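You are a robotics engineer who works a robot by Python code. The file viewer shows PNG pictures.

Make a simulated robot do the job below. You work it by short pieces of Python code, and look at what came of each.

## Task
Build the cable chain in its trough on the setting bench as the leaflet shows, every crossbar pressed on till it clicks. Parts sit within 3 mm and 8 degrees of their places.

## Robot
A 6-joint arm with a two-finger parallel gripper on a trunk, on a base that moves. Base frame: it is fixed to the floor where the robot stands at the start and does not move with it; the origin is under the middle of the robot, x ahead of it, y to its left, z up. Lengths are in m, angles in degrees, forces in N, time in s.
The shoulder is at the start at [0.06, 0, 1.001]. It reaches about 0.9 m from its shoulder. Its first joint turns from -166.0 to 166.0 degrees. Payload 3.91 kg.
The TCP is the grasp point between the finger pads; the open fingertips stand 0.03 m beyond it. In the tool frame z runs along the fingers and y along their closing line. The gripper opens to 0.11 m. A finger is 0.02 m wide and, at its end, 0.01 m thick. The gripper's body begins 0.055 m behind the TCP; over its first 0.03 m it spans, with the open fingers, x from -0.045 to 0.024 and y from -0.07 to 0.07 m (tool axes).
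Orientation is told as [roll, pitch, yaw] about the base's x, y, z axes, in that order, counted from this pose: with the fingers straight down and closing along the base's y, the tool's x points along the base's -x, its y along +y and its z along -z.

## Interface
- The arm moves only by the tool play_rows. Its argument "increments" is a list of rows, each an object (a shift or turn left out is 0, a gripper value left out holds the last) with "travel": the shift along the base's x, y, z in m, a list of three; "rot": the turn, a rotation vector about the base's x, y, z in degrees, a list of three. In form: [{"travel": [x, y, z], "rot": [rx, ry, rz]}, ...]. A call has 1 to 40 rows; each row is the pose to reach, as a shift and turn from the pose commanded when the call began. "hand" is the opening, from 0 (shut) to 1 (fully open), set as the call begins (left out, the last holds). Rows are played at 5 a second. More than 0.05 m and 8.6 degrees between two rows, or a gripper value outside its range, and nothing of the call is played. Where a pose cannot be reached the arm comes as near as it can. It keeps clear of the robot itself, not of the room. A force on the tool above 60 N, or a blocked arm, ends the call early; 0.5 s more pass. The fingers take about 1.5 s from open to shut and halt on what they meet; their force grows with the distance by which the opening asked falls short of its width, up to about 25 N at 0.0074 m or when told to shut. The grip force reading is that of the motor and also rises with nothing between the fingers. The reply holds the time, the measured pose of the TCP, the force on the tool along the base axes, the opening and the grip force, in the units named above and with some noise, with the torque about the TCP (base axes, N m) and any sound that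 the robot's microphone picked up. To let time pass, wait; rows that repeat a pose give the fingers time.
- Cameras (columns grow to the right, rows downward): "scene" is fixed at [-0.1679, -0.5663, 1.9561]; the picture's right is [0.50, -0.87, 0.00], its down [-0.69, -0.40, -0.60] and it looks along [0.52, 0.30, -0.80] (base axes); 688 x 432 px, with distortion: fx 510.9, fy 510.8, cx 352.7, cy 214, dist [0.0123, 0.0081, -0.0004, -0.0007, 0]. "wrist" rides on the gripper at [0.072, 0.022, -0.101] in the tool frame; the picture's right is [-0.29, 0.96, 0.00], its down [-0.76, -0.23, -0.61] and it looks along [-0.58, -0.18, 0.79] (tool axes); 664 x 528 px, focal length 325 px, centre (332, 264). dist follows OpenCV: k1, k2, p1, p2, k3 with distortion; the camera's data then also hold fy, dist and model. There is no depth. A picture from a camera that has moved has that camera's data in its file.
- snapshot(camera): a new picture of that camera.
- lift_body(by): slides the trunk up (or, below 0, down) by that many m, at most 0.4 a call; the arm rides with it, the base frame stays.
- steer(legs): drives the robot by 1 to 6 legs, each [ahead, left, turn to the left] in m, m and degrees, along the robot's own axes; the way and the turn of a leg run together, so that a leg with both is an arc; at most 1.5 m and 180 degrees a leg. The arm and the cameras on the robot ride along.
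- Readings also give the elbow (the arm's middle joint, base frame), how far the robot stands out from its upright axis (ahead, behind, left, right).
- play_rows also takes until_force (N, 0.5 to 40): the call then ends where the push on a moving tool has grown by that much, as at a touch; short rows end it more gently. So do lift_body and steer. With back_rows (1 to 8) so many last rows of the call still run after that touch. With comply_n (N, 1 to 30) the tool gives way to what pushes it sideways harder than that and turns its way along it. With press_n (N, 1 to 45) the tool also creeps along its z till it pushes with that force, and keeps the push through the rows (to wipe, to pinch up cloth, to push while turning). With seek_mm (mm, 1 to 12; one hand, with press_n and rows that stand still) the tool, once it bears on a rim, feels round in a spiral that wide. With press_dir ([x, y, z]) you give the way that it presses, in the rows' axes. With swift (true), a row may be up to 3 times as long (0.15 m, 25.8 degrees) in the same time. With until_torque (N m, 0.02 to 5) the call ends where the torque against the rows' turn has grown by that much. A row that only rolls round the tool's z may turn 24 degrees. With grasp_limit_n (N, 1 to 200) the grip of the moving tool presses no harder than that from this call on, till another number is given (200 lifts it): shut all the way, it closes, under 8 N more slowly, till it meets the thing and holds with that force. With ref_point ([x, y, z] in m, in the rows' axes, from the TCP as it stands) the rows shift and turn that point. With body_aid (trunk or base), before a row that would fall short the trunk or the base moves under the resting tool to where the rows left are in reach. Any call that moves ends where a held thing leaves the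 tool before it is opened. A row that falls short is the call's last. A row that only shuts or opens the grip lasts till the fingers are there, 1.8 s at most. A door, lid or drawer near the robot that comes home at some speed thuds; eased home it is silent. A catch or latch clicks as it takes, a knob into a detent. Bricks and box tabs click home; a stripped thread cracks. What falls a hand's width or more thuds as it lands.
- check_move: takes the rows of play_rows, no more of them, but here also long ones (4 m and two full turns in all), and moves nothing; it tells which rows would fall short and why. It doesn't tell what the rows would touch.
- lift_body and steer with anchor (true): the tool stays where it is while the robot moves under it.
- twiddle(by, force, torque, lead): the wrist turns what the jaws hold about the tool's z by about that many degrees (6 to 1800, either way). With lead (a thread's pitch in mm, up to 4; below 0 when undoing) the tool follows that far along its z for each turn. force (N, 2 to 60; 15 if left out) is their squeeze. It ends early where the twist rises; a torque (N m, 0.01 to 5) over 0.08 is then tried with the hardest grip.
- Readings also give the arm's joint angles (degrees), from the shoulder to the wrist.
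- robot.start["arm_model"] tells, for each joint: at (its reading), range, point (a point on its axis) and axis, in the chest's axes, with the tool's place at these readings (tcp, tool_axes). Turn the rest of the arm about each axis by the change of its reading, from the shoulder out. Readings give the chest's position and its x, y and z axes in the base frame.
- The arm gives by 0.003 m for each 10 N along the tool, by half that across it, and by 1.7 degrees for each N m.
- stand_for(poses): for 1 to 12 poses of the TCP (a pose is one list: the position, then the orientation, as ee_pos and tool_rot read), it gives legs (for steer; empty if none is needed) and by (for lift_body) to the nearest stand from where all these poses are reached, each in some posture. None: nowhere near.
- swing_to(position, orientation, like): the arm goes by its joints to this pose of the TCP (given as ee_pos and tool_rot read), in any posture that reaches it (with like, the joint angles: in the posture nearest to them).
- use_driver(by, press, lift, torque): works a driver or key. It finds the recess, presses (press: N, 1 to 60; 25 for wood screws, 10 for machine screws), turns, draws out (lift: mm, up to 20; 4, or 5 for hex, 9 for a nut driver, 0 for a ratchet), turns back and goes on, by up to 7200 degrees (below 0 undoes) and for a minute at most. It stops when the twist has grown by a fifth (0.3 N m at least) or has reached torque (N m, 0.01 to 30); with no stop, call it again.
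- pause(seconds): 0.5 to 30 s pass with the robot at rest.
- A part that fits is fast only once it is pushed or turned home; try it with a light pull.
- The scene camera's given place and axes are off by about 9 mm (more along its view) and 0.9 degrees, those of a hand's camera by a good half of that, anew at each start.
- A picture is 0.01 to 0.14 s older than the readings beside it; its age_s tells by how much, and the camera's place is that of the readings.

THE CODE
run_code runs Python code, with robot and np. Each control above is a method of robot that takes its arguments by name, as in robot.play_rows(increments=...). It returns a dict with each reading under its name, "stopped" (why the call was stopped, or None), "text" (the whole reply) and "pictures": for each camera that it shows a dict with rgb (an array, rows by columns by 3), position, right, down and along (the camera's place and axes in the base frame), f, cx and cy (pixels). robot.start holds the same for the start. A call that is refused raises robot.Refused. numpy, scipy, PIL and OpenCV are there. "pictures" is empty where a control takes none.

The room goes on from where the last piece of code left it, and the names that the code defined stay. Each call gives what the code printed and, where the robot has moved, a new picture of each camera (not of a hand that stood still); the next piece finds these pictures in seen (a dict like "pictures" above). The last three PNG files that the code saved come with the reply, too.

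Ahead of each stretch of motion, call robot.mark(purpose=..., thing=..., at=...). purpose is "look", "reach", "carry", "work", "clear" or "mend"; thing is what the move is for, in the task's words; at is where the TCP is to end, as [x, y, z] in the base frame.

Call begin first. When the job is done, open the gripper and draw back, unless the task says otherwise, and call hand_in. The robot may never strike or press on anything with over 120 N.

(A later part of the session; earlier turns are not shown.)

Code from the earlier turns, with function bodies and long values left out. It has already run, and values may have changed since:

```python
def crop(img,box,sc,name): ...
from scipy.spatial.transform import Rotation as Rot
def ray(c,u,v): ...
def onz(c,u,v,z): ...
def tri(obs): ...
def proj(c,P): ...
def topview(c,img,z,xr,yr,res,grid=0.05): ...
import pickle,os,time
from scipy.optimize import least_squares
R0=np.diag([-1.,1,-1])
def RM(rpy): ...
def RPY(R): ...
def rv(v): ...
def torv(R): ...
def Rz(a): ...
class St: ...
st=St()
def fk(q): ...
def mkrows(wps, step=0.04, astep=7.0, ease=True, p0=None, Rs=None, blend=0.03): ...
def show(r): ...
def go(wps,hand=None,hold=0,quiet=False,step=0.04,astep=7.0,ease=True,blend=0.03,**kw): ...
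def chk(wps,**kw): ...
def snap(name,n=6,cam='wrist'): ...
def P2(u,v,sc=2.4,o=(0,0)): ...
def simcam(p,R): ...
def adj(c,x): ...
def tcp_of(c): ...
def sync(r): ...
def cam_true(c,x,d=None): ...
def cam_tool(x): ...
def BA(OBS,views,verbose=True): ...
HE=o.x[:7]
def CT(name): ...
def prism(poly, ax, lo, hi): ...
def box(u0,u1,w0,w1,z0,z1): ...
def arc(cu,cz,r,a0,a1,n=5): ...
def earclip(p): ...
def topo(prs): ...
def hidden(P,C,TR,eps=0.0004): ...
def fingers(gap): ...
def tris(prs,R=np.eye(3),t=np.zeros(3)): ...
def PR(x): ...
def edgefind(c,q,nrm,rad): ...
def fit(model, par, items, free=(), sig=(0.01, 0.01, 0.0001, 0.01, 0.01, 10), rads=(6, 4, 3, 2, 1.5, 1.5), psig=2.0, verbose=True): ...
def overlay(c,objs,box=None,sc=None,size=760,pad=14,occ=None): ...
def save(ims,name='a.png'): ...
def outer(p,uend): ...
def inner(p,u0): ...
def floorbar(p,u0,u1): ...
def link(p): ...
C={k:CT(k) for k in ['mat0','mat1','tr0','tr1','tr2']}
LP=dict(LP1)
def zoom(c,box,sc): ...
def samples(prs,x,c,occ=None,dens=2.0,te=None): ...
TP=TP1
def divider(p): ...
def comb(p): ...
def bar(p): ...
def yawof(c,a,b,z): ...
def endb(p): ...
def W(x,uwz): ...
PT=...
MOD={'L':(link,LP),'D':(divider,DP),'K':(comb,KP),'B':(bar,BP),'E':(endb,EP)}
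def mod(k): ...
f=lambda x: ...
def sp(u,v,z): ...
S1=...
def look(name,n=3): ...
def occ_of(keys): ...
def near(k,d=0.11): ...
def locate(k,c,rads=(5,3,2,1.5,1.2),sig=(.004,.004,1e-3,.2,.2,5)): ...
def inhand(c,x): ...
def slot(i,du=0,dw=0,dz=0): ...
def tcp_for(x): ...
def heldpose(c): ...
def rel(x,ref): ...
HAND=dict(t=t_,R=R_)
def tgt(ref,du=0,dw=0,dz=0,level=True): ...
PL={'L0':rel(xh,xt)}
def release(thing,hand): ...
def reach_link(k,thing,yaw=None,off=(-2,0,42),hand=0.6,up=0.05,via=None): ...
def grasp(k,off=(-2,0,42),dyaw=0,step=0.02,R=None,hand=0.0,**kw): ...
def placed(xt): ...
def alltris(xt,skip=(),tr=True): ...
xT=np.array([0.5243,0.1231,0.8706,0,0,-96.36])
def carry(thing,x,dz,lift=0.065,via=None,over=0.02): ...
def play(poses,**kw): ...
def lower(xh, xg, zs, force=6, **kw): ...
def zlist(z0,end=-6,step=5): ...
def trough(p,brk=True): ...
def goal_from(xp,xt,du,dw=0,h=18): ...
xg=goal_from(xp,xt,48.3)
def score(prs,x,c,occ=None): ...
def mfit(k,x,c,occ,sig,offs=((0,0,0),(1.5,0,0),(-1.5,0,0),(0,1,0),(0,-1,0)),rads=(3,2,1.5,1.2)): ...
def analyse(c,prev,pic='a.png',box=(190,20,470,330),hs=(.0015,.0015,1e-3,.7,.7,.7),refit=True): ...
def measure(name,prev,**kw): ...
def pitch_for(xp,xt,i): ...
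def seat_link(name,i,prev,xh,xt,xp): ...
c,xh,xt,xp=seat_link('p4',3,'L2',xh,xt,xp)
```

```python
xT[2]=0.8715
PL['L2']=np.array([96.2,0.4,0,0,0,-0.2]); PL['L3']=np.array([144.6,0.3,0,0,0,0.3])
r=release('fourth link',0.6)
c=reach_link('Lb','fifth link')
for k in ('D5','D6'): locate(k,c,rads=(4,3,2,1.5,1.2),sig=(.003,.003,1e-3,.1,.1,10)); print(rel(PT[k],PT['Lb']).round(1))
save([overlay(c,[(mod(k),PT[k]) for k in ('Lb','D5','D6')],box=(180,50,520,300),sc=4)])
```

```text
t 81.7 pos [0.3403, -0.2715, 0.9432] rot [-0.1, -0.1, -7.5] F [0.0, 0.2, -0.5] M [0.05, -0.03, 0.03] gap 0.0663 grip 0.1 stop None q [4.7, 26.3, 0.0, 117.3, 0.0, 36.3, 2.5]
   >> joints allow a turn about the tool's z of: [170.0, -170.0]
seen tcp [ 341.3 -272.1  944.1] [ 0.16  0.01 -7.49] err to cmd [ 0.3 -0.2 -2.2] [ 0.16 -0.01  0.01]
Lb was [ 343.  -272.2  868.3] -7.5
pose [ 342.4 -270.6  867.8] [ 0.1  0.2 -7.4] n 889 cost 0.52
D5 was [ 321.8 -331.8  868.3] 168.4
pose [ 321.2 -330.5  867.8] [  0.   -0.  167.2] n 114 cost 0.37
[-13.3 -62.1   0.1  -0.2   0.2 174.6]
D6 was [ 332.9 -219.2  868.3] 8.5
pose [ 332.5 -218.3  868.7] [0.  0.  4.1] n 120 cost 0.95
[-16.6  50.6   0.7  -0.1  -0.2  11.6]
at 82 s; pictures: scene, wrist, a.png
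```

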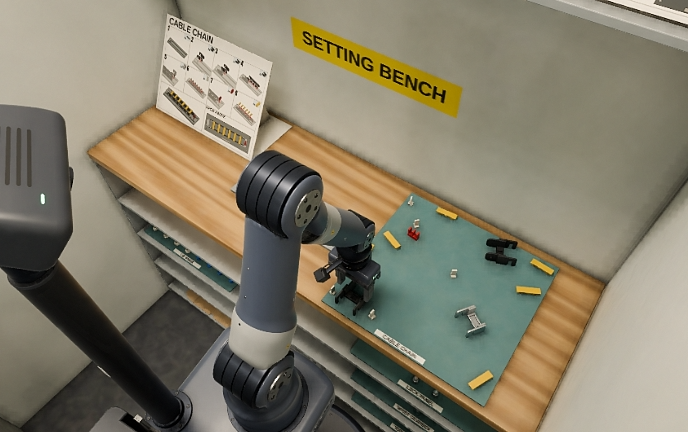

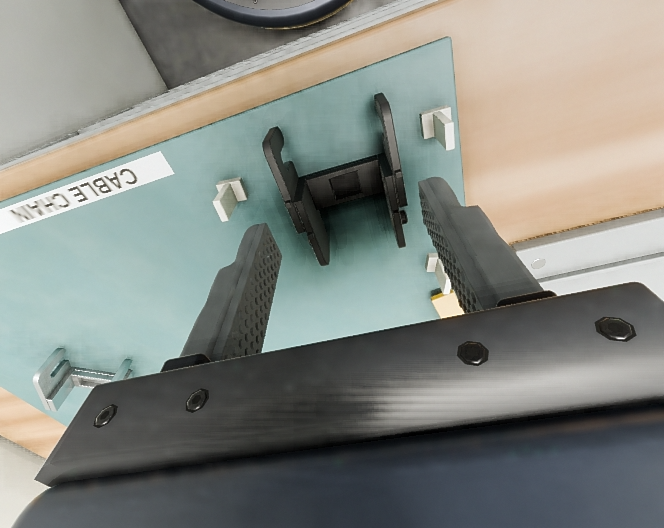

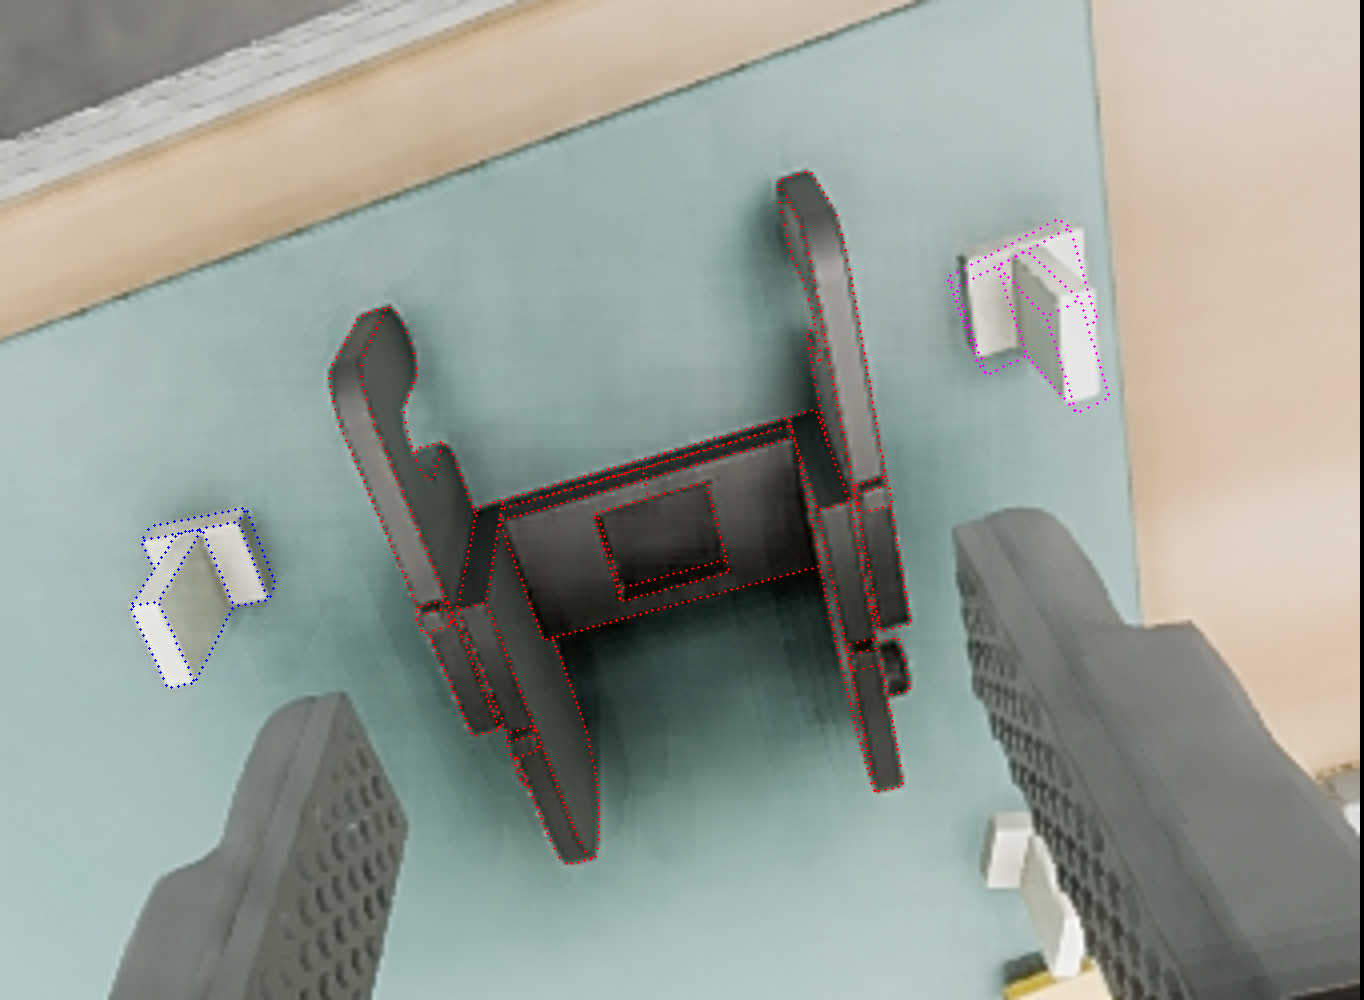

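```python
PT['D6'][5]=-3; PT['D6'][0]-=0.001; locate('D6',c,rads=(4,3,2,1.5,1.2),sig=(.003,.003,5e-4,.1,.1,10))
c,x=grasp('Lb',off=(-1,0,42))
r=carry('fifth link',slot(4),36.5)
c,xh,xt,xp=measure('p5','L3')
```

```text
D6 was [ 331.5 -218.3  868.7] -3.0
pose [ 331.7 -217.7  868. ] [ 0.1  0.  -8. ] n 120 cost 0.38
t 84.0 pos [0.3423, -0.2703, 0.9102] rot [-0.1, 0.1, -7.5] F [-0.3, 0.1, -0.7] M [0.03, 0.02, 0.03] gap 0.0559 grip 24.8 stop None q [4.3, 32.4, 0.0, 117.6, -0.1, 30.0, 3.1]
   >> mean force: [0.1, -0.18, 0.23]
   >> joints allow a turn about the tool's z of: [170.0, -170.0]
seen tcp [ 344.  -271.2  911. ] [-0.03  0.03 -7.54] err to cmd [ 2.6 -0.7  1.2] [-0.02  0.03 -0.1 ]
pose [ 343.5 -271.1  868.7] [ 0.1  0.1 -7.5] n 1071 cost 0.63
in hand [ 0.52  0.01 42.31] [-0.08  0.03 -0.01]
t 88.3 pos [0.5007, -0.0662, 0.9498] rot [-0.3, -0.4, -95.8] F [0.3, -0.2, -0.8] M [-0.01, 0.04, -0.02] gap 0.0559 grip 25.5 stop None q [-21.2, 46.3, 0.0, 78.3, -0.2, 55.8, 117.0]
   >> joints allow a turn about the tool's z of: [50.0, -290.0]
seen tcp [499.9 -66.4 950.2] [ -0.1   -0.23 -95.94] err to cmd [-3.1  1.8 -0.1] [-0.19  0.04  0.43]
Lb scores [(0.592, [0.0, -0.0, -0.1]), (0.591, [0.0, -0.0, -0.1]), (0.589, [0.1, -0.1, -0.1]), (0.582, [0.1, -0.1, -0.2]), (0.467, [-1.1, -0.1, -0.3])]
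in hand [ 0.49 -0.04 42.4 ] [ 0.    0.06 -0.09]
L3 scores [(0.59, [-1.4, 0.5, -0.8]), (0.533, [-0.6, 0.1, -1.9]), (0.53, [-0.5, -0.1, -3.2]), (0.52, [-0.6, 0.5, -0.8]), (0.439, [1.8, 0.1, -1.5])]
trough [ 1.04 -0.76  0.62  0.26  0.02  0.14] 
prev in trough [143.16   0.79  -0.81   0.22   0.09   0.08] 
held in trough [189.67  -2.86  35.79  -0.36  -0.19   0.37] 
held in prev [46.52 -3.88 36.57 -0.1  -0.17  0.29]
at 88 s; pictures: scene, wrist, a.png
```

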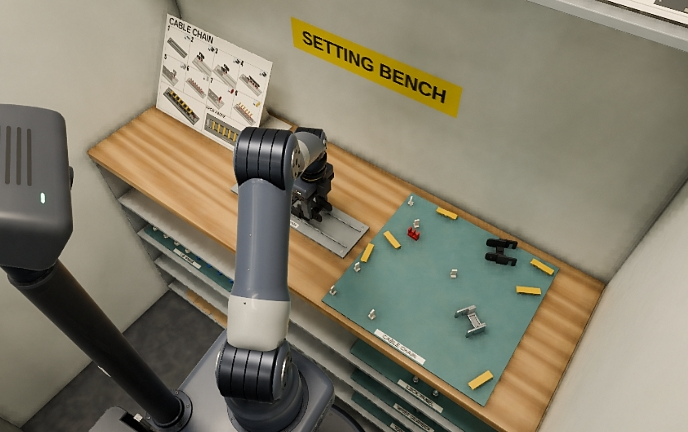

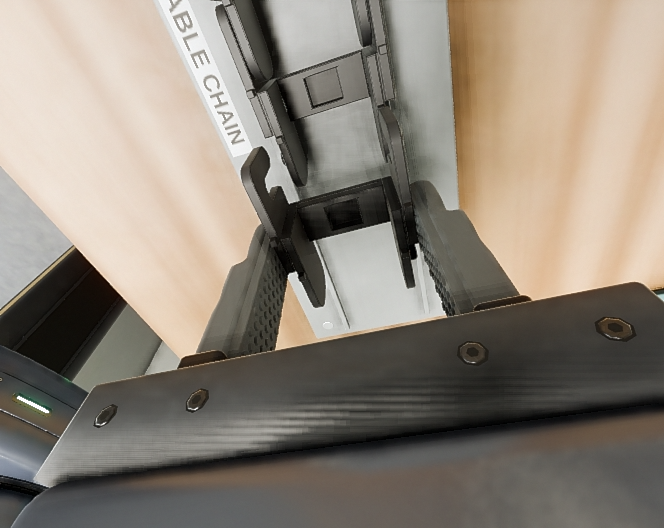

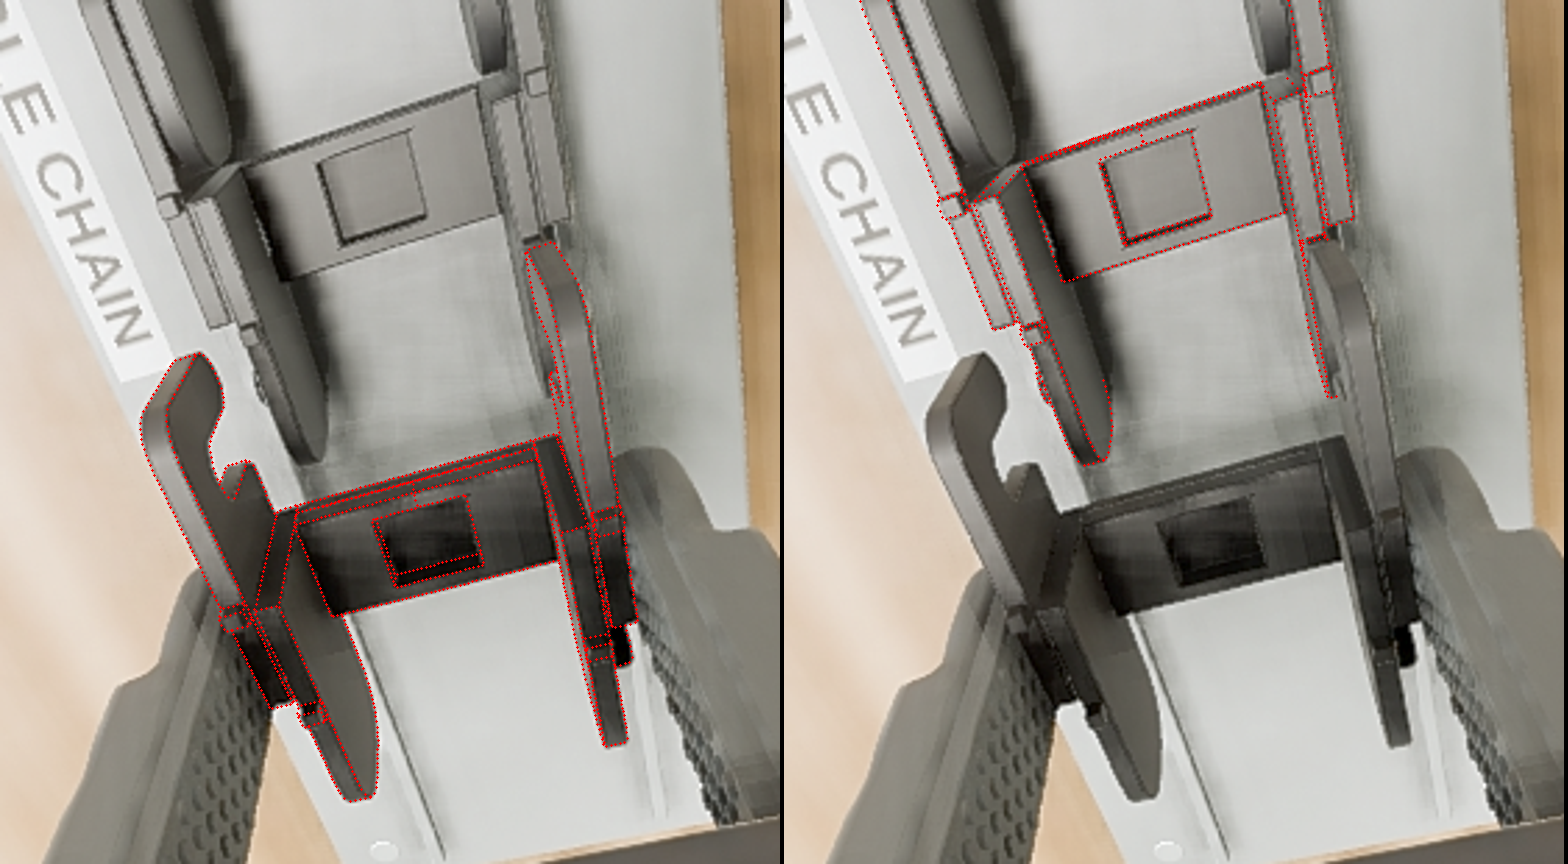

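```python
PL['L3']=rel(xp,xt)*[1,1,0,0,0,1]
c,xh,xt,xp=seat_link('p5',4,'L3',xh,xt,xp)
```

```text
e [-2.41 -3.7  36.14 -0.1  -0.17  0.33]
t 88.9 pos [0.5041, -0.0695, 0.9484] rot [-0.3, -0.4, -96.4] F [0.6, 0.0, -0.3] M [0.0, -0.01, 0.03] gap 0.0559 grip 24.6 stop None q [-20.7, 46.8, 0.0, 77.6, -0.2, 56.0, 117.1]
   >> joints allow a turn about the tool's z of: [50.0, -290.0]
seen tcp [505.4 -69.  949.1] [ -0.23  -0.25 -96.52] err to cmd [2.2 0.3 1.5] [-0.17  0.25 -0.25]
L3 scores [(0.664, [-0.0, 0.1, -1.5]), (0.663, [-0.0, 0.1, -1.4]), (0.663, [-0.0, 0.1, -1.4]), (0.657, [-0.1, 0.3, 0.1]), (0.563, [0.8, 0.0, -1.8])]
trough [ 0.89  1.43  1.48  0.34  0.12 -0.  ] 
prev in trough [143.12   0.85  -1.46   0.74   0.26   0.01] 
held in trough [191.78   1.09  34.12  -0.57  -0.31  -0.06] 
held in prev [48.73  0.03 35.48 -0.23 -0.19 -0.07]
e [-0.29  0.37 34.61 -0.23 -0.19 -0.07]
t 91.5 pos [0.5046, -0.0698, 0.9144] rot [-0.3, 0.3, -96.4] F [-1.0, 2.0, 0.1] M [0.05, 0.07, 0.04] gap 0.0559 grip 25.0 stop stopped in row 10: the force on the tool changed by as much as was asked; the commanded pose now lies on the row's line, as far along as the tool got q [-20.5, 50.2, 0.0, 78.6, 0.6, 51.3, 116.3]
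   >> joints allow a turn about the tool's z of: [50.0, -290.0]
   >> stopped in row 10: the force on the tool changed by as much as was asked; the commanded pose now lies on the row's line, as far along as the tool got
seen tcp [504.4 -70.1 914.4] [ -0.29   0.37 -96.45] err to cmd [-0.2 -0.3 -0. ] [ 0.07 -0.02 -0.05]
Lb scores [(0.57, [0.1, 0.0, -0.1]), (0.57, [0.0, 0.2, 0.1]), (0.569, [0.2, -0.0, -0.2]), (0.564, [0.3, -0.1, -0.4]), (0.461, [-1.0, -0.1, -0.3])]
in hand [ 0.34 -0.03 42.51] [-0.11  0.08 -0.13]
L3 scores [(0.578, [2.1, 0.1, -0.9]), (0.381, [0.2, 0.6, 0.5]), (0.375, [0.3, 0.1, -1.0]), (0.369, [-1.0, 0.0, -0.9]), (0.302, [0.4, -0.5, -1.7])]
trough [-0.    0.16 -0.17  0.43 -0.14  0.1 ] 
prev in trough [145.28   0.87  -0.86   0.53   0.34  -0.21] 
held in trough [193.56   0.89   0.04  -0.6    0.59  -0.06] 
held in prev [48.28  0.19  1.01 -0.18  0.45  0.15]
at 91 s; pictures: scene, wrist, a.png
```

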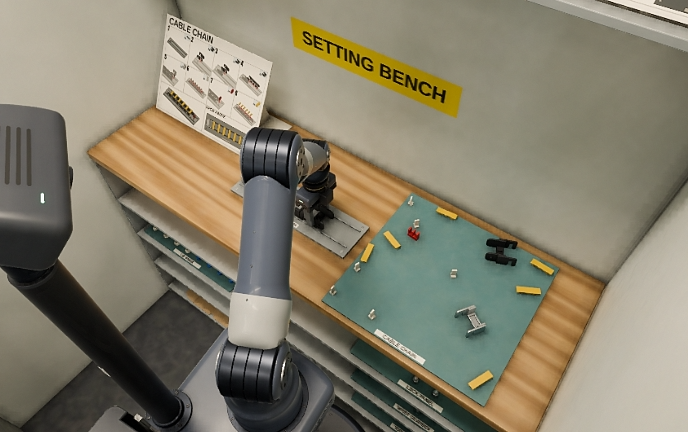

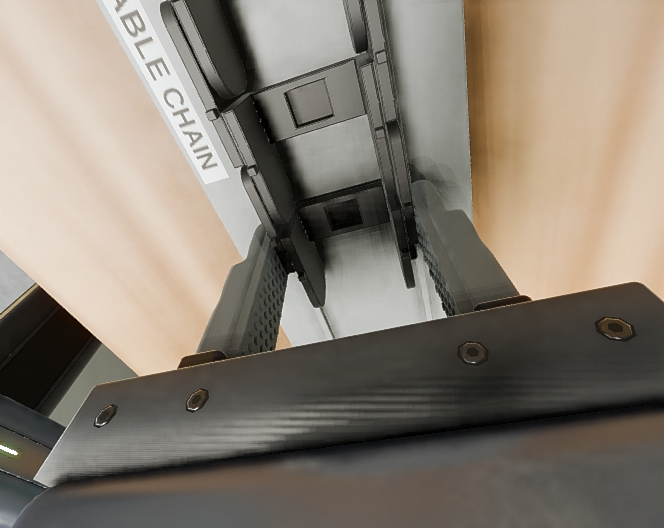

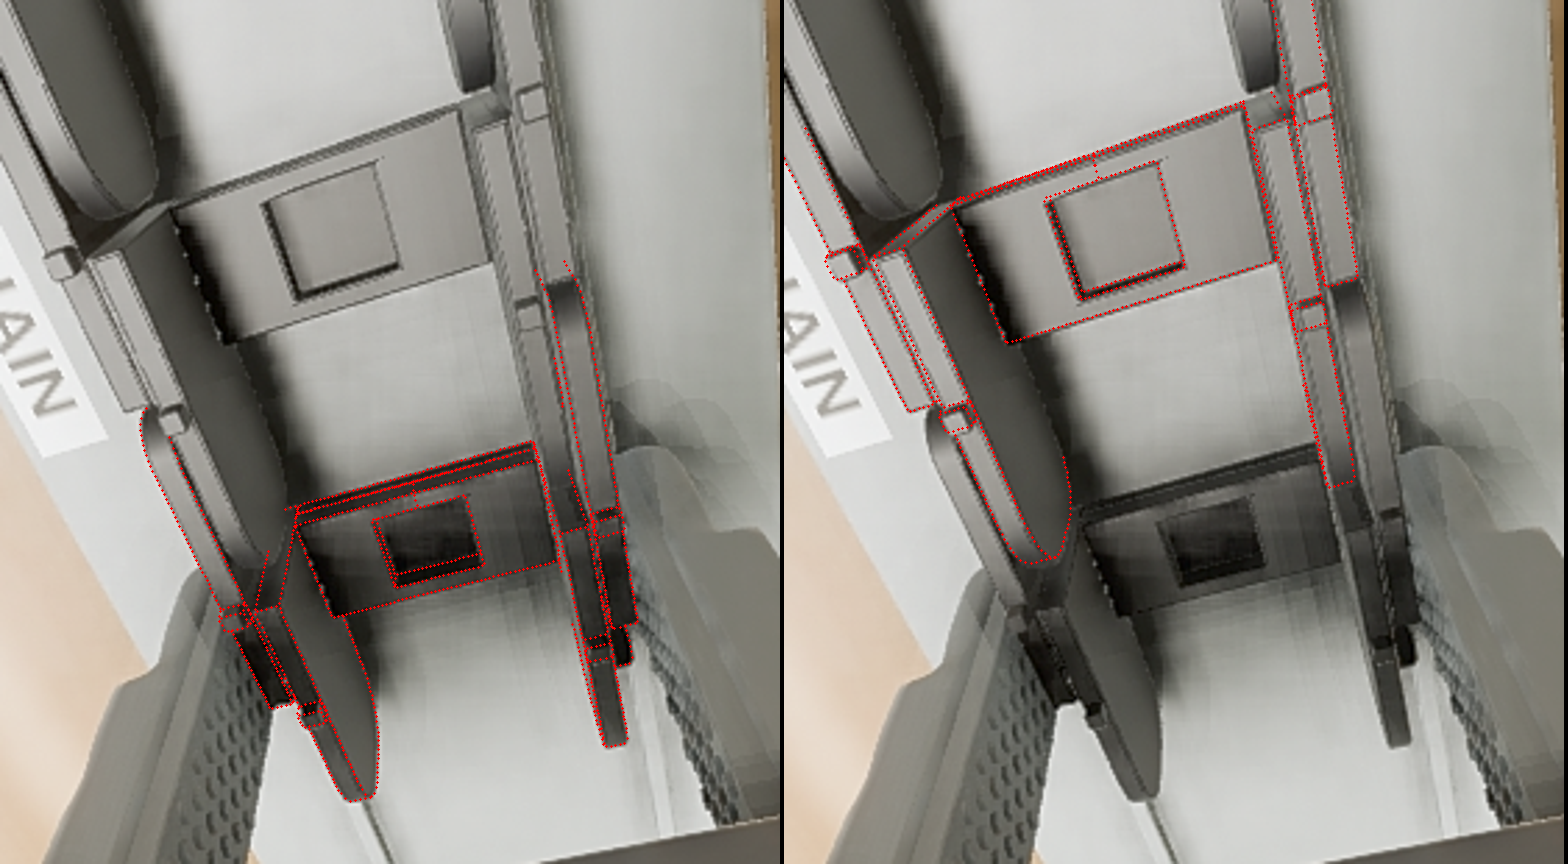

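```python
PL['L3']=np.array([144.2,0.8,0,0,0,0]); PL['L4']=np.array([192.5,0.8,0,0,0,0])
sc_=dict(S1); sc_['rgb']=snap('sc',10,'scene')['rgb']; sc_.pop('g',None)
body=[box(-45,24,-70,70,-85,-55),box(62,82,12,32,-111,-91)]
xx=np.r_[c['tp'],Rot.from_matrix(c['tR']).as_euler('xyz',degrees=True)]
ct=cam_tool(HE)
for uv in [(97,385),(640,283),(35,480)]:
    d=ray(ct,*uv); print(uv,[(ct['position']+d*(z-ct['position'][2])/d[2]).round(3) for z in (-0.055,-0.07)])
save([overlay(sc_,[(body,xx)],box=(270,125,370,245),sc=7),zoom(sc_,(270,125,370,245),7)])
```

```text
(97, 385) [array([ 0.023, -0.054, -0.055]), array([ 0.041, -0.029, -0.07 ])]
(640, 283) [array([ 0.023,  0.055, -0.055]), array([ 0.04 ,  0.041, -0.07 ])]
(35, 480) [array([-0.017, -0.112, -0.055]), array([ 0.015, -0.066, -0.07 ])]
at 91 s; pictures: a.png
```

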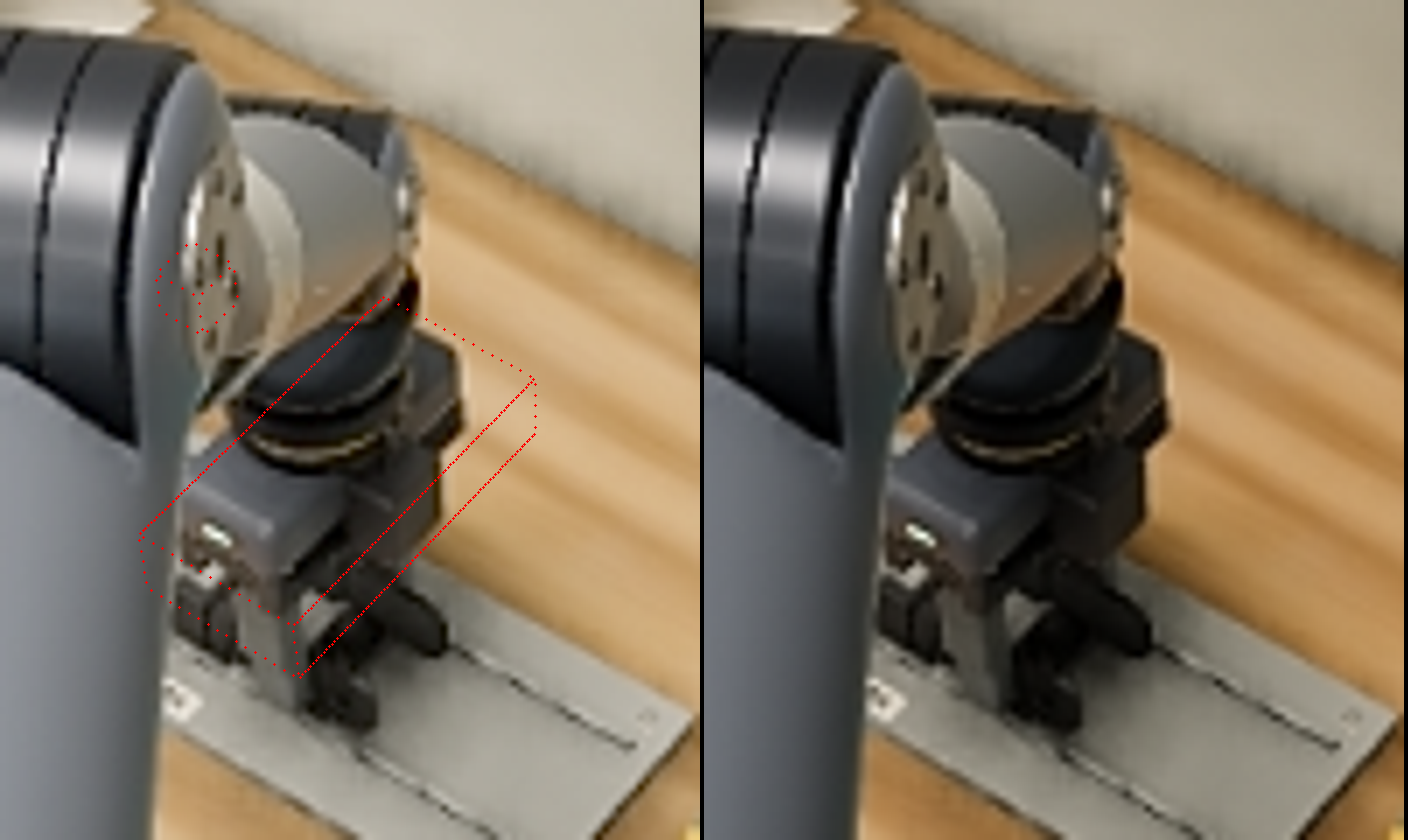

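```python
r=release('fifth link',0.6)
x=PT['Lf']; g=W(x,(-2,0,42)); chk([(st.p+[0,0,0.05],st.R),(g+[0,0,0.05],(0,0,x[5]-180)),(g,(0,0,x[5]-180))])
c=reach_link('Lf','sixth link',yaw=PT['Lf'][5]-180)
```

```text
17 every row is in reach
t 96.1 pos [0.6325, -0.5383, 0.9488] rot [0.4, 0.1, -73.4] F [-0.2, 0.1, -0.7] M [0.01, 0.01, 0.04] gap 0.066 grip 0.0 stop None q [25.7, 72.4, 0.0, 26.6, 0.4, 80.7, 47.5]
   >> joints allow a turn about the tool's z of: [120.0, -220.0]
seen tcp [ 634.  -535.3  948. ] [  0.51   0.17 -73.47] err to cmd [-1.4  1.6  1.7] [ 0.3  -0.44 -0.12]
Lf was [ 634.8 -535.1  868.3] 106.6
pose [ 636.2 -534.2  867.4] [ -0.4   0.1 106.6] n 851 cost 0.6
at 96 s; pictures: scene, wrist, a.png
```

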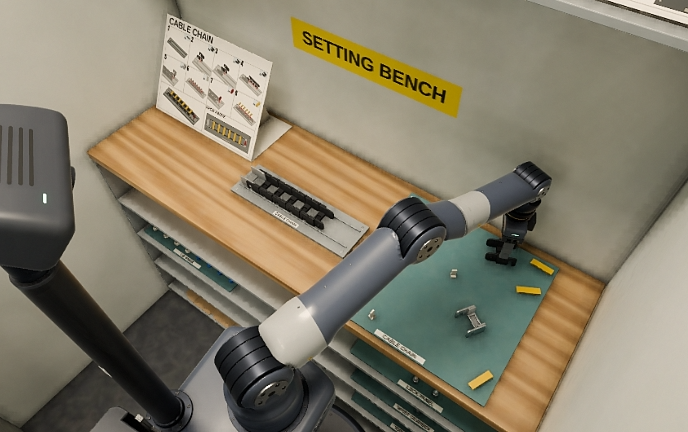

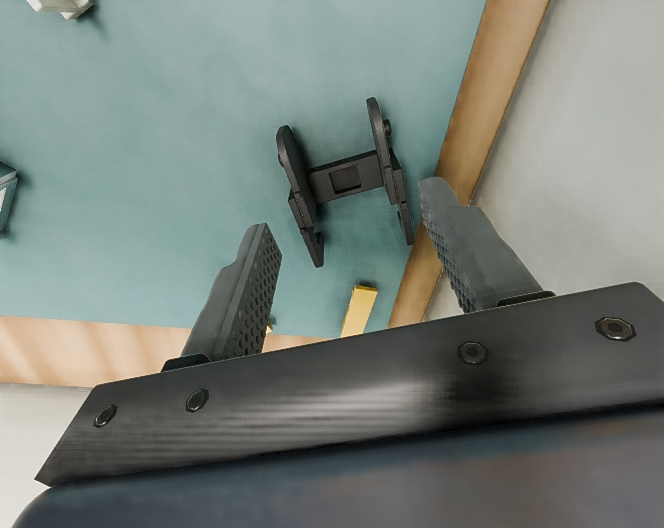

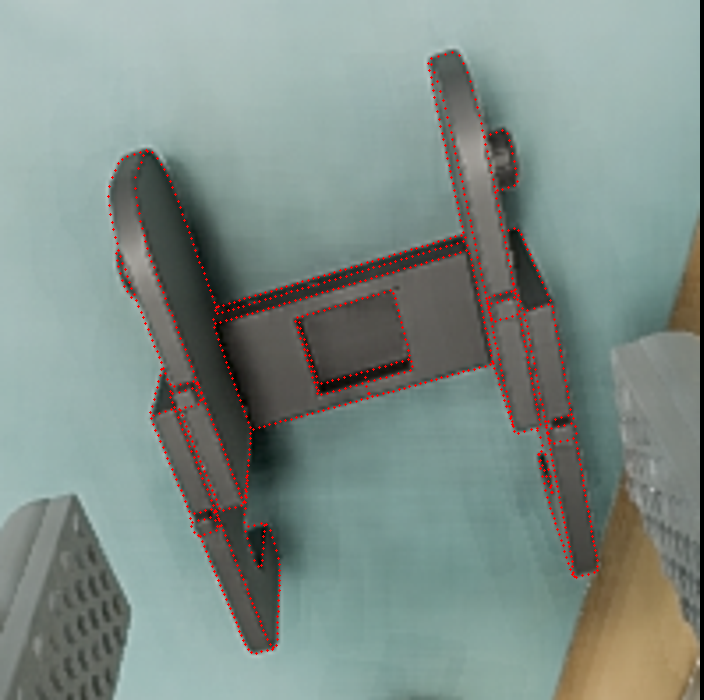

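```python
sc_=dict(S1); sc_['rgb']=snap('sc',10,'scene')['rgb']; sc_.pop('g',None)
c,x=grasp('Lf',dyaw=-180)
r=carry('sixth link',slot(5,dw=0.8),37.5)
c,xh,xt,xp=measure('p6','L4')
```

```text
t 98.4 pos [0.6365, -0.5362, 0.9093] rot [-0.2, -0.3, -73.3] F [-0.4, -0.5, -0.3] M [0.01, -0.01, 0.0] gap 0.0562 grip 24.7 stop None q [25.3, 76.4, 0.0, 25.3, -0.3, 78.2, 48.0]
   >> mean force: [0.0, 0.11, 0.16]
   >> joints allow a turn about the tool's z of: [120.0, -220.0]
seen tcp [ 637.5 -537.6  908.9] [ -0.15  -0.09 -73.51] err to cmd [ 0.7 -1.5 -0.6] [-0.13  0.12 -0.16]
pose [ 637.  -535.9  867. ] [ -0.6   1.  107. ] n 1055 cost 0.73
in hand [ 1.89  0.07 41.83] [ -1.41   1.26 179.49]
t 104.8 pos [0.4997, -0.1151, 0.9505] rot [-0.9, 0.8, 83.4] F [0.3, 0.9, 0.5] M [0.0, -0.04, -0.02] gap 0.0562 grip 25.0 stop None q [-16.3, 44.0, 0.0, 82.7, -1.1, 52.7, -66.4]
   >> joints allow a turn about the tool's z of: [240.0, -100.0]
seen tcp [ 498.8 -113.8  949.8] [-0.82  0.75 83.25] err to cmd [ 0.5 -0.9 -1. ] [ 0.14 -0.03  0.11]
Lf scores [(0.605, [0.2, 0.1, 0.3]), (0.605, [0.2, 0.1, 0.3]), (0.605, [0.2, 0.1, 0.3]), (0.579, [0.1, 0.1, 0.1]), (0.457, [1.4, 0.1, 0.2])]
in hand [ 2.13 -0.04 41.53] [  0.11   0.19 179.94]
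L4 scores [(0.546, [2.3, -0.2, 1.3]), (0.545, [2.2, -0.2, 1.2]), (0.544, [2.2, -0.2, 1.2]), (0.537, [0.5, 0.5, -1.1]), (0.484, [-1.9, 0.4, -0.6])]
trough [-1.76 -0.93 -0.44 -0.24  0.03  0.08] 
prev in trough [194.8    0.6    1.3    0.08  -0.1   -0.1 ] 
held in trough [242.67   1.94  37.37   0.93  -0.85  -0.41] 
held in prev [47.88  1.57 36.04  0.69 -0.83 -0.31]
at 105 s; pictures: scene, wrist, a.png
```

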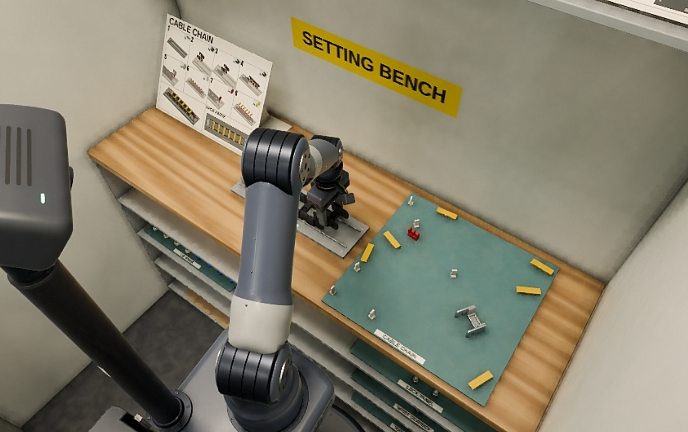

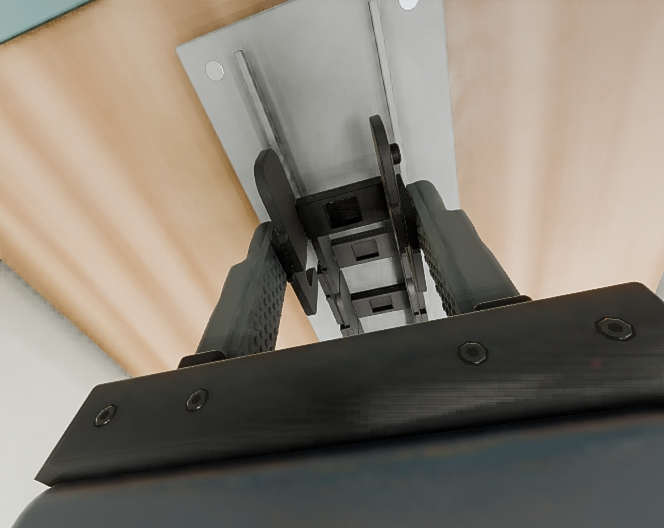

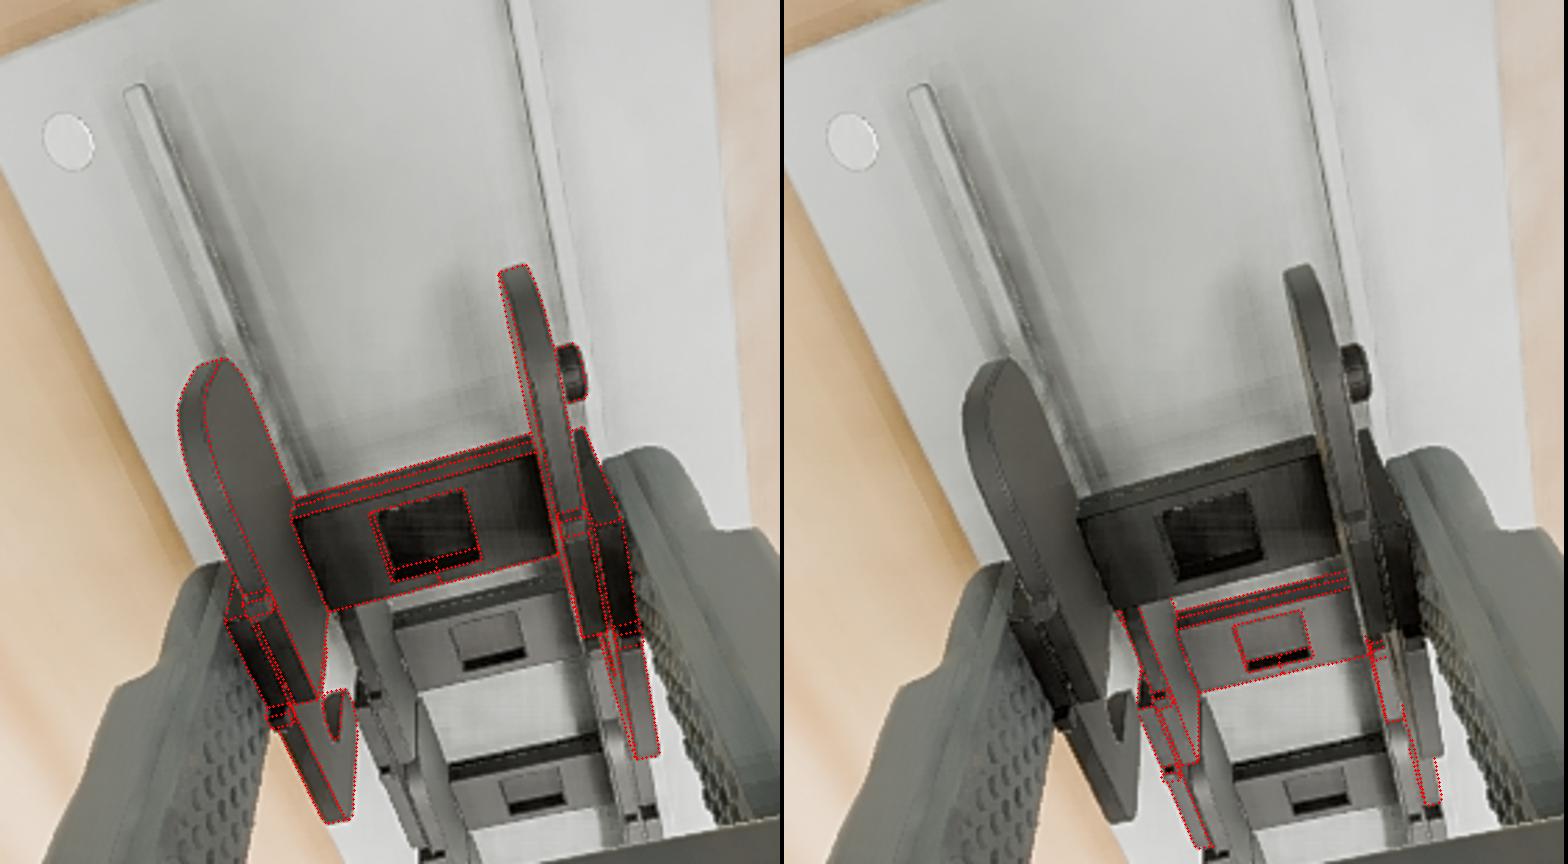

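```python
def comp(xt,r_):
    return np.r_[W(xt,r_[:3]),Rot.from_matrix(PR(xt)@rv(r_[3:])).as_euler('xyz',degrees=True)]
def jointfit(c,keys,occ0=None,x0=None,rads=(3,2,1.5,1.2),tsig=(.0012,.0012,.001,.2,.2,.25),lsig=(1.5,0.6,0.6),zs=0.01,start=None):
    x0=np.array(xT if x0 is None else x0,float); tsig=np.array(tsig); n=len(keys); ls=np.array([lsig[0],lsig[1],zs,lsig[2]])
    models=[trough(TP)]+[mod(k) for k in keys]; tes=[topo(m) for m in models]; Vs=[np.vstack(m) for m in models]
    def rels(z): return [PL[k]+np.array([d[0],d[1],d[2],0,0,d[3]]) for k,d in zip(keys,z[6:].reshape(-1,4)*ls)]
    def poses(z):
        xt=x0+z[:6]*tsig; return [xt]+[comp(xt,r_) for r_ in rels(z)]
    z=np.zeros(6+4*n) if start is None else start.copy()
    rest=[k for k in PL if k not in keys]
    for rad in rads:
        Ps=poses(z); TRS=[(V_@PR(x).T+x[:3])[te[0]] for V_,x,te in zip(Vs,Ps,tes)]; D=[]
        ex=[tris(mod(k),PR(x),x[:3]) for k,x in placed(Ps[0]) if k in rest and np.linalg.norm(x[:2]-c['position'][:2])<0.2]+([occ0] if occ0 is not None else [])
        for i,m in enumerate(models):
            oc=[t for j,t in enumerate(TRS) if j!=i and (i==0 or j==0 or np.linalg.norm(Ps[i][:2]-Ps[j][:2])<0.11)]+ex
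            a,b,t,q,nr=samples(m,Ps[i],c,np.vstack(oc) if oc else None,te=tes[i],dens=2.5)
            if len(a)==0: continue
            d,w=edgefind(c,q,nr,rad); D.append((i,Vs[i][a]*(1-t)+Vs[i][b]*t,q+nr*d[:,None],nr,w))
        def res(z):
            Ps=poses(z); r=[]; s_=max(0.4,rad/4)
            for i,P,q,nr,w in D:
                e=((proj(c,P@PR(Ps[i]).T+Ps[i][:3])-q)*nr).sum(1); r.append(np.sqrt(w)*np.sign(e)*np.sqrt(np.log1p((e/s_)**2)))
            return np.concatenate(r+[z])
        o=least_squares(res,z,max_nfev=12,x_scale='jac'); z=o.x
    Ps=poses(z); sc=0; N=0
    for i,P,q,nr,w in D:
        e=((proj(c,P@PR(Ps[i]).T+Ps[i][:3])-q)*nr).sum(1); sc+=np.sum(w*np.exp(-0.5*(e/0.5)**2)); N+=len(e)
    return sc/N,Ps[0],dict(zip(keys,rels(z)))
def chainfit(c,keys,occ0=None,offs=(0,1.5,-1.5),**kw):
    res=[]
    for o_ in offs:
        z=np.zeros(6+4*len(keys)); z[1]=-o_/1.2; res.append(jointfit(c,keys,occ0,start=z,**kw))
    res.sort(key=lambda r:-r[0]); s_,xt,R_=res[0]
    print('scores',[round(r[0],3) for r in res],'trough',rel(xt,xT).round(2),{k:v[[0,1,2,5]].round(2).tolist() for k,v in R_.items()})
    return xt,R_
t0=time.time()
oc=tris(link(LP),PR(xh),xh[:3])
xt,RL=chainfit(c,['L3','L4'],oc); print(time.time()-t0)
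print(rel(xh,comp(xt,RL['L4'])).round(2))
def show_chain(c,xt,RL,occ0=None,box=(160,0,480,340),sc=2.4):
    P=dict(placed(xt)); P.update({k:comp(xt,v) for k,v in RL.items()})
    TR={k:tris(mod(k),PR(x),x[:3]) for k,x in P.items()}; TR['T']=tris(trough(TP),PR(xt),xt[:3])
    oc=np.vstack(list(TR.values())+([occ0] if occ0 is not None else []))
    return overlay(c,[(trough(TP),xt)]+[(mod(k),P[k]) for k in RL],box=box,sc=sc,occ=oc)
save([show_chain(c,xt,RL,oc,sc=3.2)])
for nm,keys in [('p5',['L2','L3']),('p4',['L1','L2']),('p3',['L0','L1'])]:
    cc=C[nm]; keep=dict(PL); i=int(keys[-1][1])
    for k in list(PL):
        if int(k[1])>i: del PL[k]
    x_=np.r_[cc['tp']+cc['tR']@[-0.001,0,0.042],Rot.from_matrix(cc['tR']@R0).as_euler('xyz',degrees=True)]
    chainfit(cc,keys,tris(link(LP),PR(x_),x_[:3])); PL.update(keep)
```

```text
scores [np.float64(0.554), np.float64(0.554), np.float64(0.475)] trough [-1.78 -0.9  -1.2  -0.15 -0.13  0.07] {'L3': [145.23, 1.06, -0.0, 0.07], 'L4': [193.73, 1.11, 0.0, -0.19]}
6.531354188919067
[49.06  1.06 37.46  0.84 -0.7  -0.22]
scores [np.float64(0.533), np.float64(0.53), np.float64(0.464)] trough [ 1.03 -0.79  0.51  0.34  0.    0.14] {'L2': [95.33, 0.87, -0.0, 0.01], 'L3': [143.13, 0.97, -0.0, 0.0]}
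scores [np.float64(0.56), np.float64(0.554), np.float64(0.405)] trough [ 1.63 -0.34  0.46  0.28 -0.03  0.05] {'L1': [47.42, 0.9, -0.0, -0.23], 'L2': [95.28, 0.9, -0.0, -0.15]}
scores [np.float64(0.584), np.float64(0.574), np.float64(0.538)] trough [ 1.34  0.33 -0.48  0.5  -0.32 -0.06] {'L0': [-0.88, 0.2, -0.0, 0.38], 'L1': [46.07, 0.2, -0.0, 0.08]}
at 105 s; pictures: a.png
```

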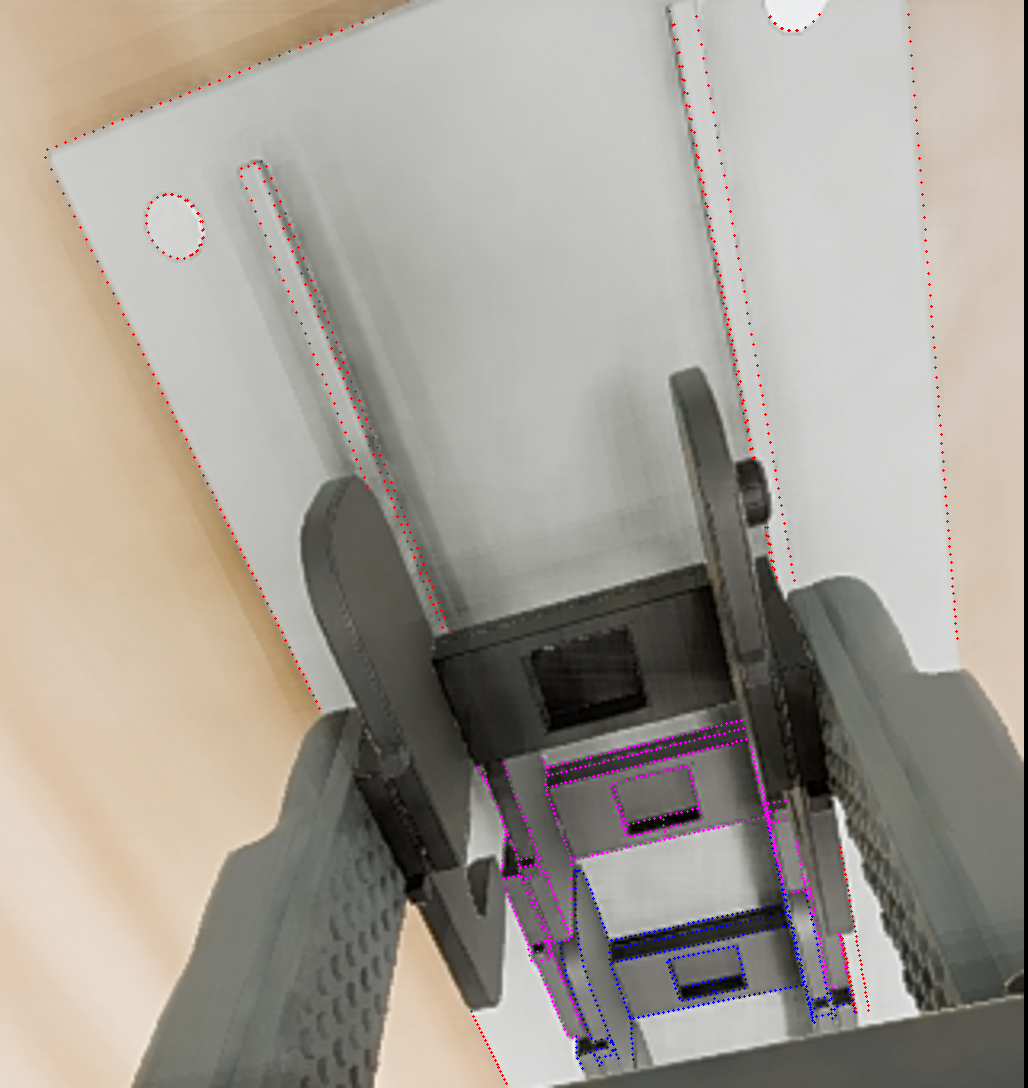

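```python
PL.update(RL)
def measure2(name,keys,refit=True,pic='a.png',hs=(.0015,.0015,1e-3,.7,.7,.7),box=(160,0,480,340),c=None,**kw):
    c=look(name) if c is None else c; k=HAND['k']; xh=heldpose(c)
    if refit:
        xh=mfit(k,xh,c,alltris(xT),hs); t_,R_=inhand(c,xh); HAND.update(t=t_,R=R_); print('in hand',(t_*1000).round(2),torv(R_@R0.T).round(2))
    oc=tris(mod(k),PR(xh),xh[:3]); xt,RL=chainfit(c,keys,oc,**kw); PL.update(RL)
    print('held in trough',rel(xh,xt).round(2))
    if pic: save([overlay(c,[(mod(k),xh)],box=box,sc=760/(box[2]-box[0]),occ=alltris(xt)),show_chain(c,xt,RL,oc,box=box,sc=760/(box[2]-box[0]))],pic)
    return c,xh,xt
def link_goal(xt,prev,pitch):
    r_=PL[prev]; w=r_[1]+24*np.sin(np.radians(r_[5]))
    return tgt(comp(xt,np.array([r_[0]+pitch,w,0,0,0,0])))
xg=link_goal(xt,'L4',47.2); print(rel(xh,xg).round(2))
r=play([tcp_for(tgt(xg,dz=35.5)),tcp_for(tgt(xg,dz=33.5))])
c,xh,xt=measure2('p6a',['L3','L4'],refit=False,pic=None)
xg=link_goal(xt,'L4',47.2); e=rel(xh,xg); print(e.round(2))
if abs(e[1])<1.3:
    r=lower(xh,xg,zlist(e[2]))
    c,xh,xt=measure2('p6b',['L3','L4'])
```

```text
[ 1.78  1.08 37.46  0.69 -0.83 -0.4 ]
t 105.5 pos [0.4982, -0.1143, 0.9468] rot [-0.2, -0.2, 83.7] F [0.4, 0.0, -0.2] M [-0.01, -0.01, 0.01] gap 0.0562 grip 25.4 stop None q [-16.1, 44.5, 0.0, 82.6, 0.0, 52.6, -67.9]
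   >> joints allow a turn about the tool's z of: [240.0, -100.0]
seen tcp [ 499.2 -112.4  946.1] [-0.15 -0.06 83.7 ] err to cmd [0.9 0.2 0.3] [-0.02 -0.02  0.05]
scores [np.float64(0.557), np.float64(0.449), np.float64(0.448)] trough [-2.19 -0.17 -0.66  0.03  0.03  0.06] {'L3': [145.23, 1.14, 0.0, -0.24], 'L4': [193.67, 1.31, 0.0, -0.22]}
held in trough [241.07   1.26  33.89  -0.01  -0.04   0.06]
[ 0.22  0.03 33.89  0.03 -0.02  0.06]
t 108.2 pos [0.4963, -0.1128, 0.9134] rot [-0.3, -0.2, 83.7] F [0.0, -0.2, 0.9] M [0.04, 0.03, -0.02] gap 0.0562 grip 24.6 stop stopped in row 10: the force on the tool changed by as much as was asked; the commanded pose now lies on the row's line, as far along as the tool got q [-16.3, 48.0, 0.0, 83.4, 0.1, 48.2, -67.7]
   >> joints allow a turn about the tool's z of: [240.0, -100.0]
   >> stopped in row 10: the force on the tool changed by as much as was asked; the commanded pose now lies on the row's line, as far along as the tool got
seen tcp [ 497.6 -112.1  912.7] [-0.16  0.03 83.68] err to cmd [ 1.3  0.7 -0.7] [-0.21  0.16 -0.02]
Lf scores [(0.533, [-0.1, 0.0, -0.0]), (0.533, [-0.0, -0.0, 0.0]), (0.533, [-0.1, 0.0, -0.0]), (0.521, [-0.2, -0.1, -0.1]), (0.453, [1.1, 0.3, -0.3])]
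in hand [ 2.07 -0.07 41.55] [  0.12   0.15 179.93]
scores [np.float64(0.533), np.float64(0.461), np.float64(0.424)] trough [-1.43  0.96 -1.56 -0.44 -0.19 -0.15] {'L3': [144.25, 0.0, 0.0, 0.42], 'L4': [192.07, -0.48, 0.0, 0.32]}
held in trough [240.19  -0.68   0.45   0.51   0.08   0.25]
at 108 s; pictures: scene, wrist, a.png
```

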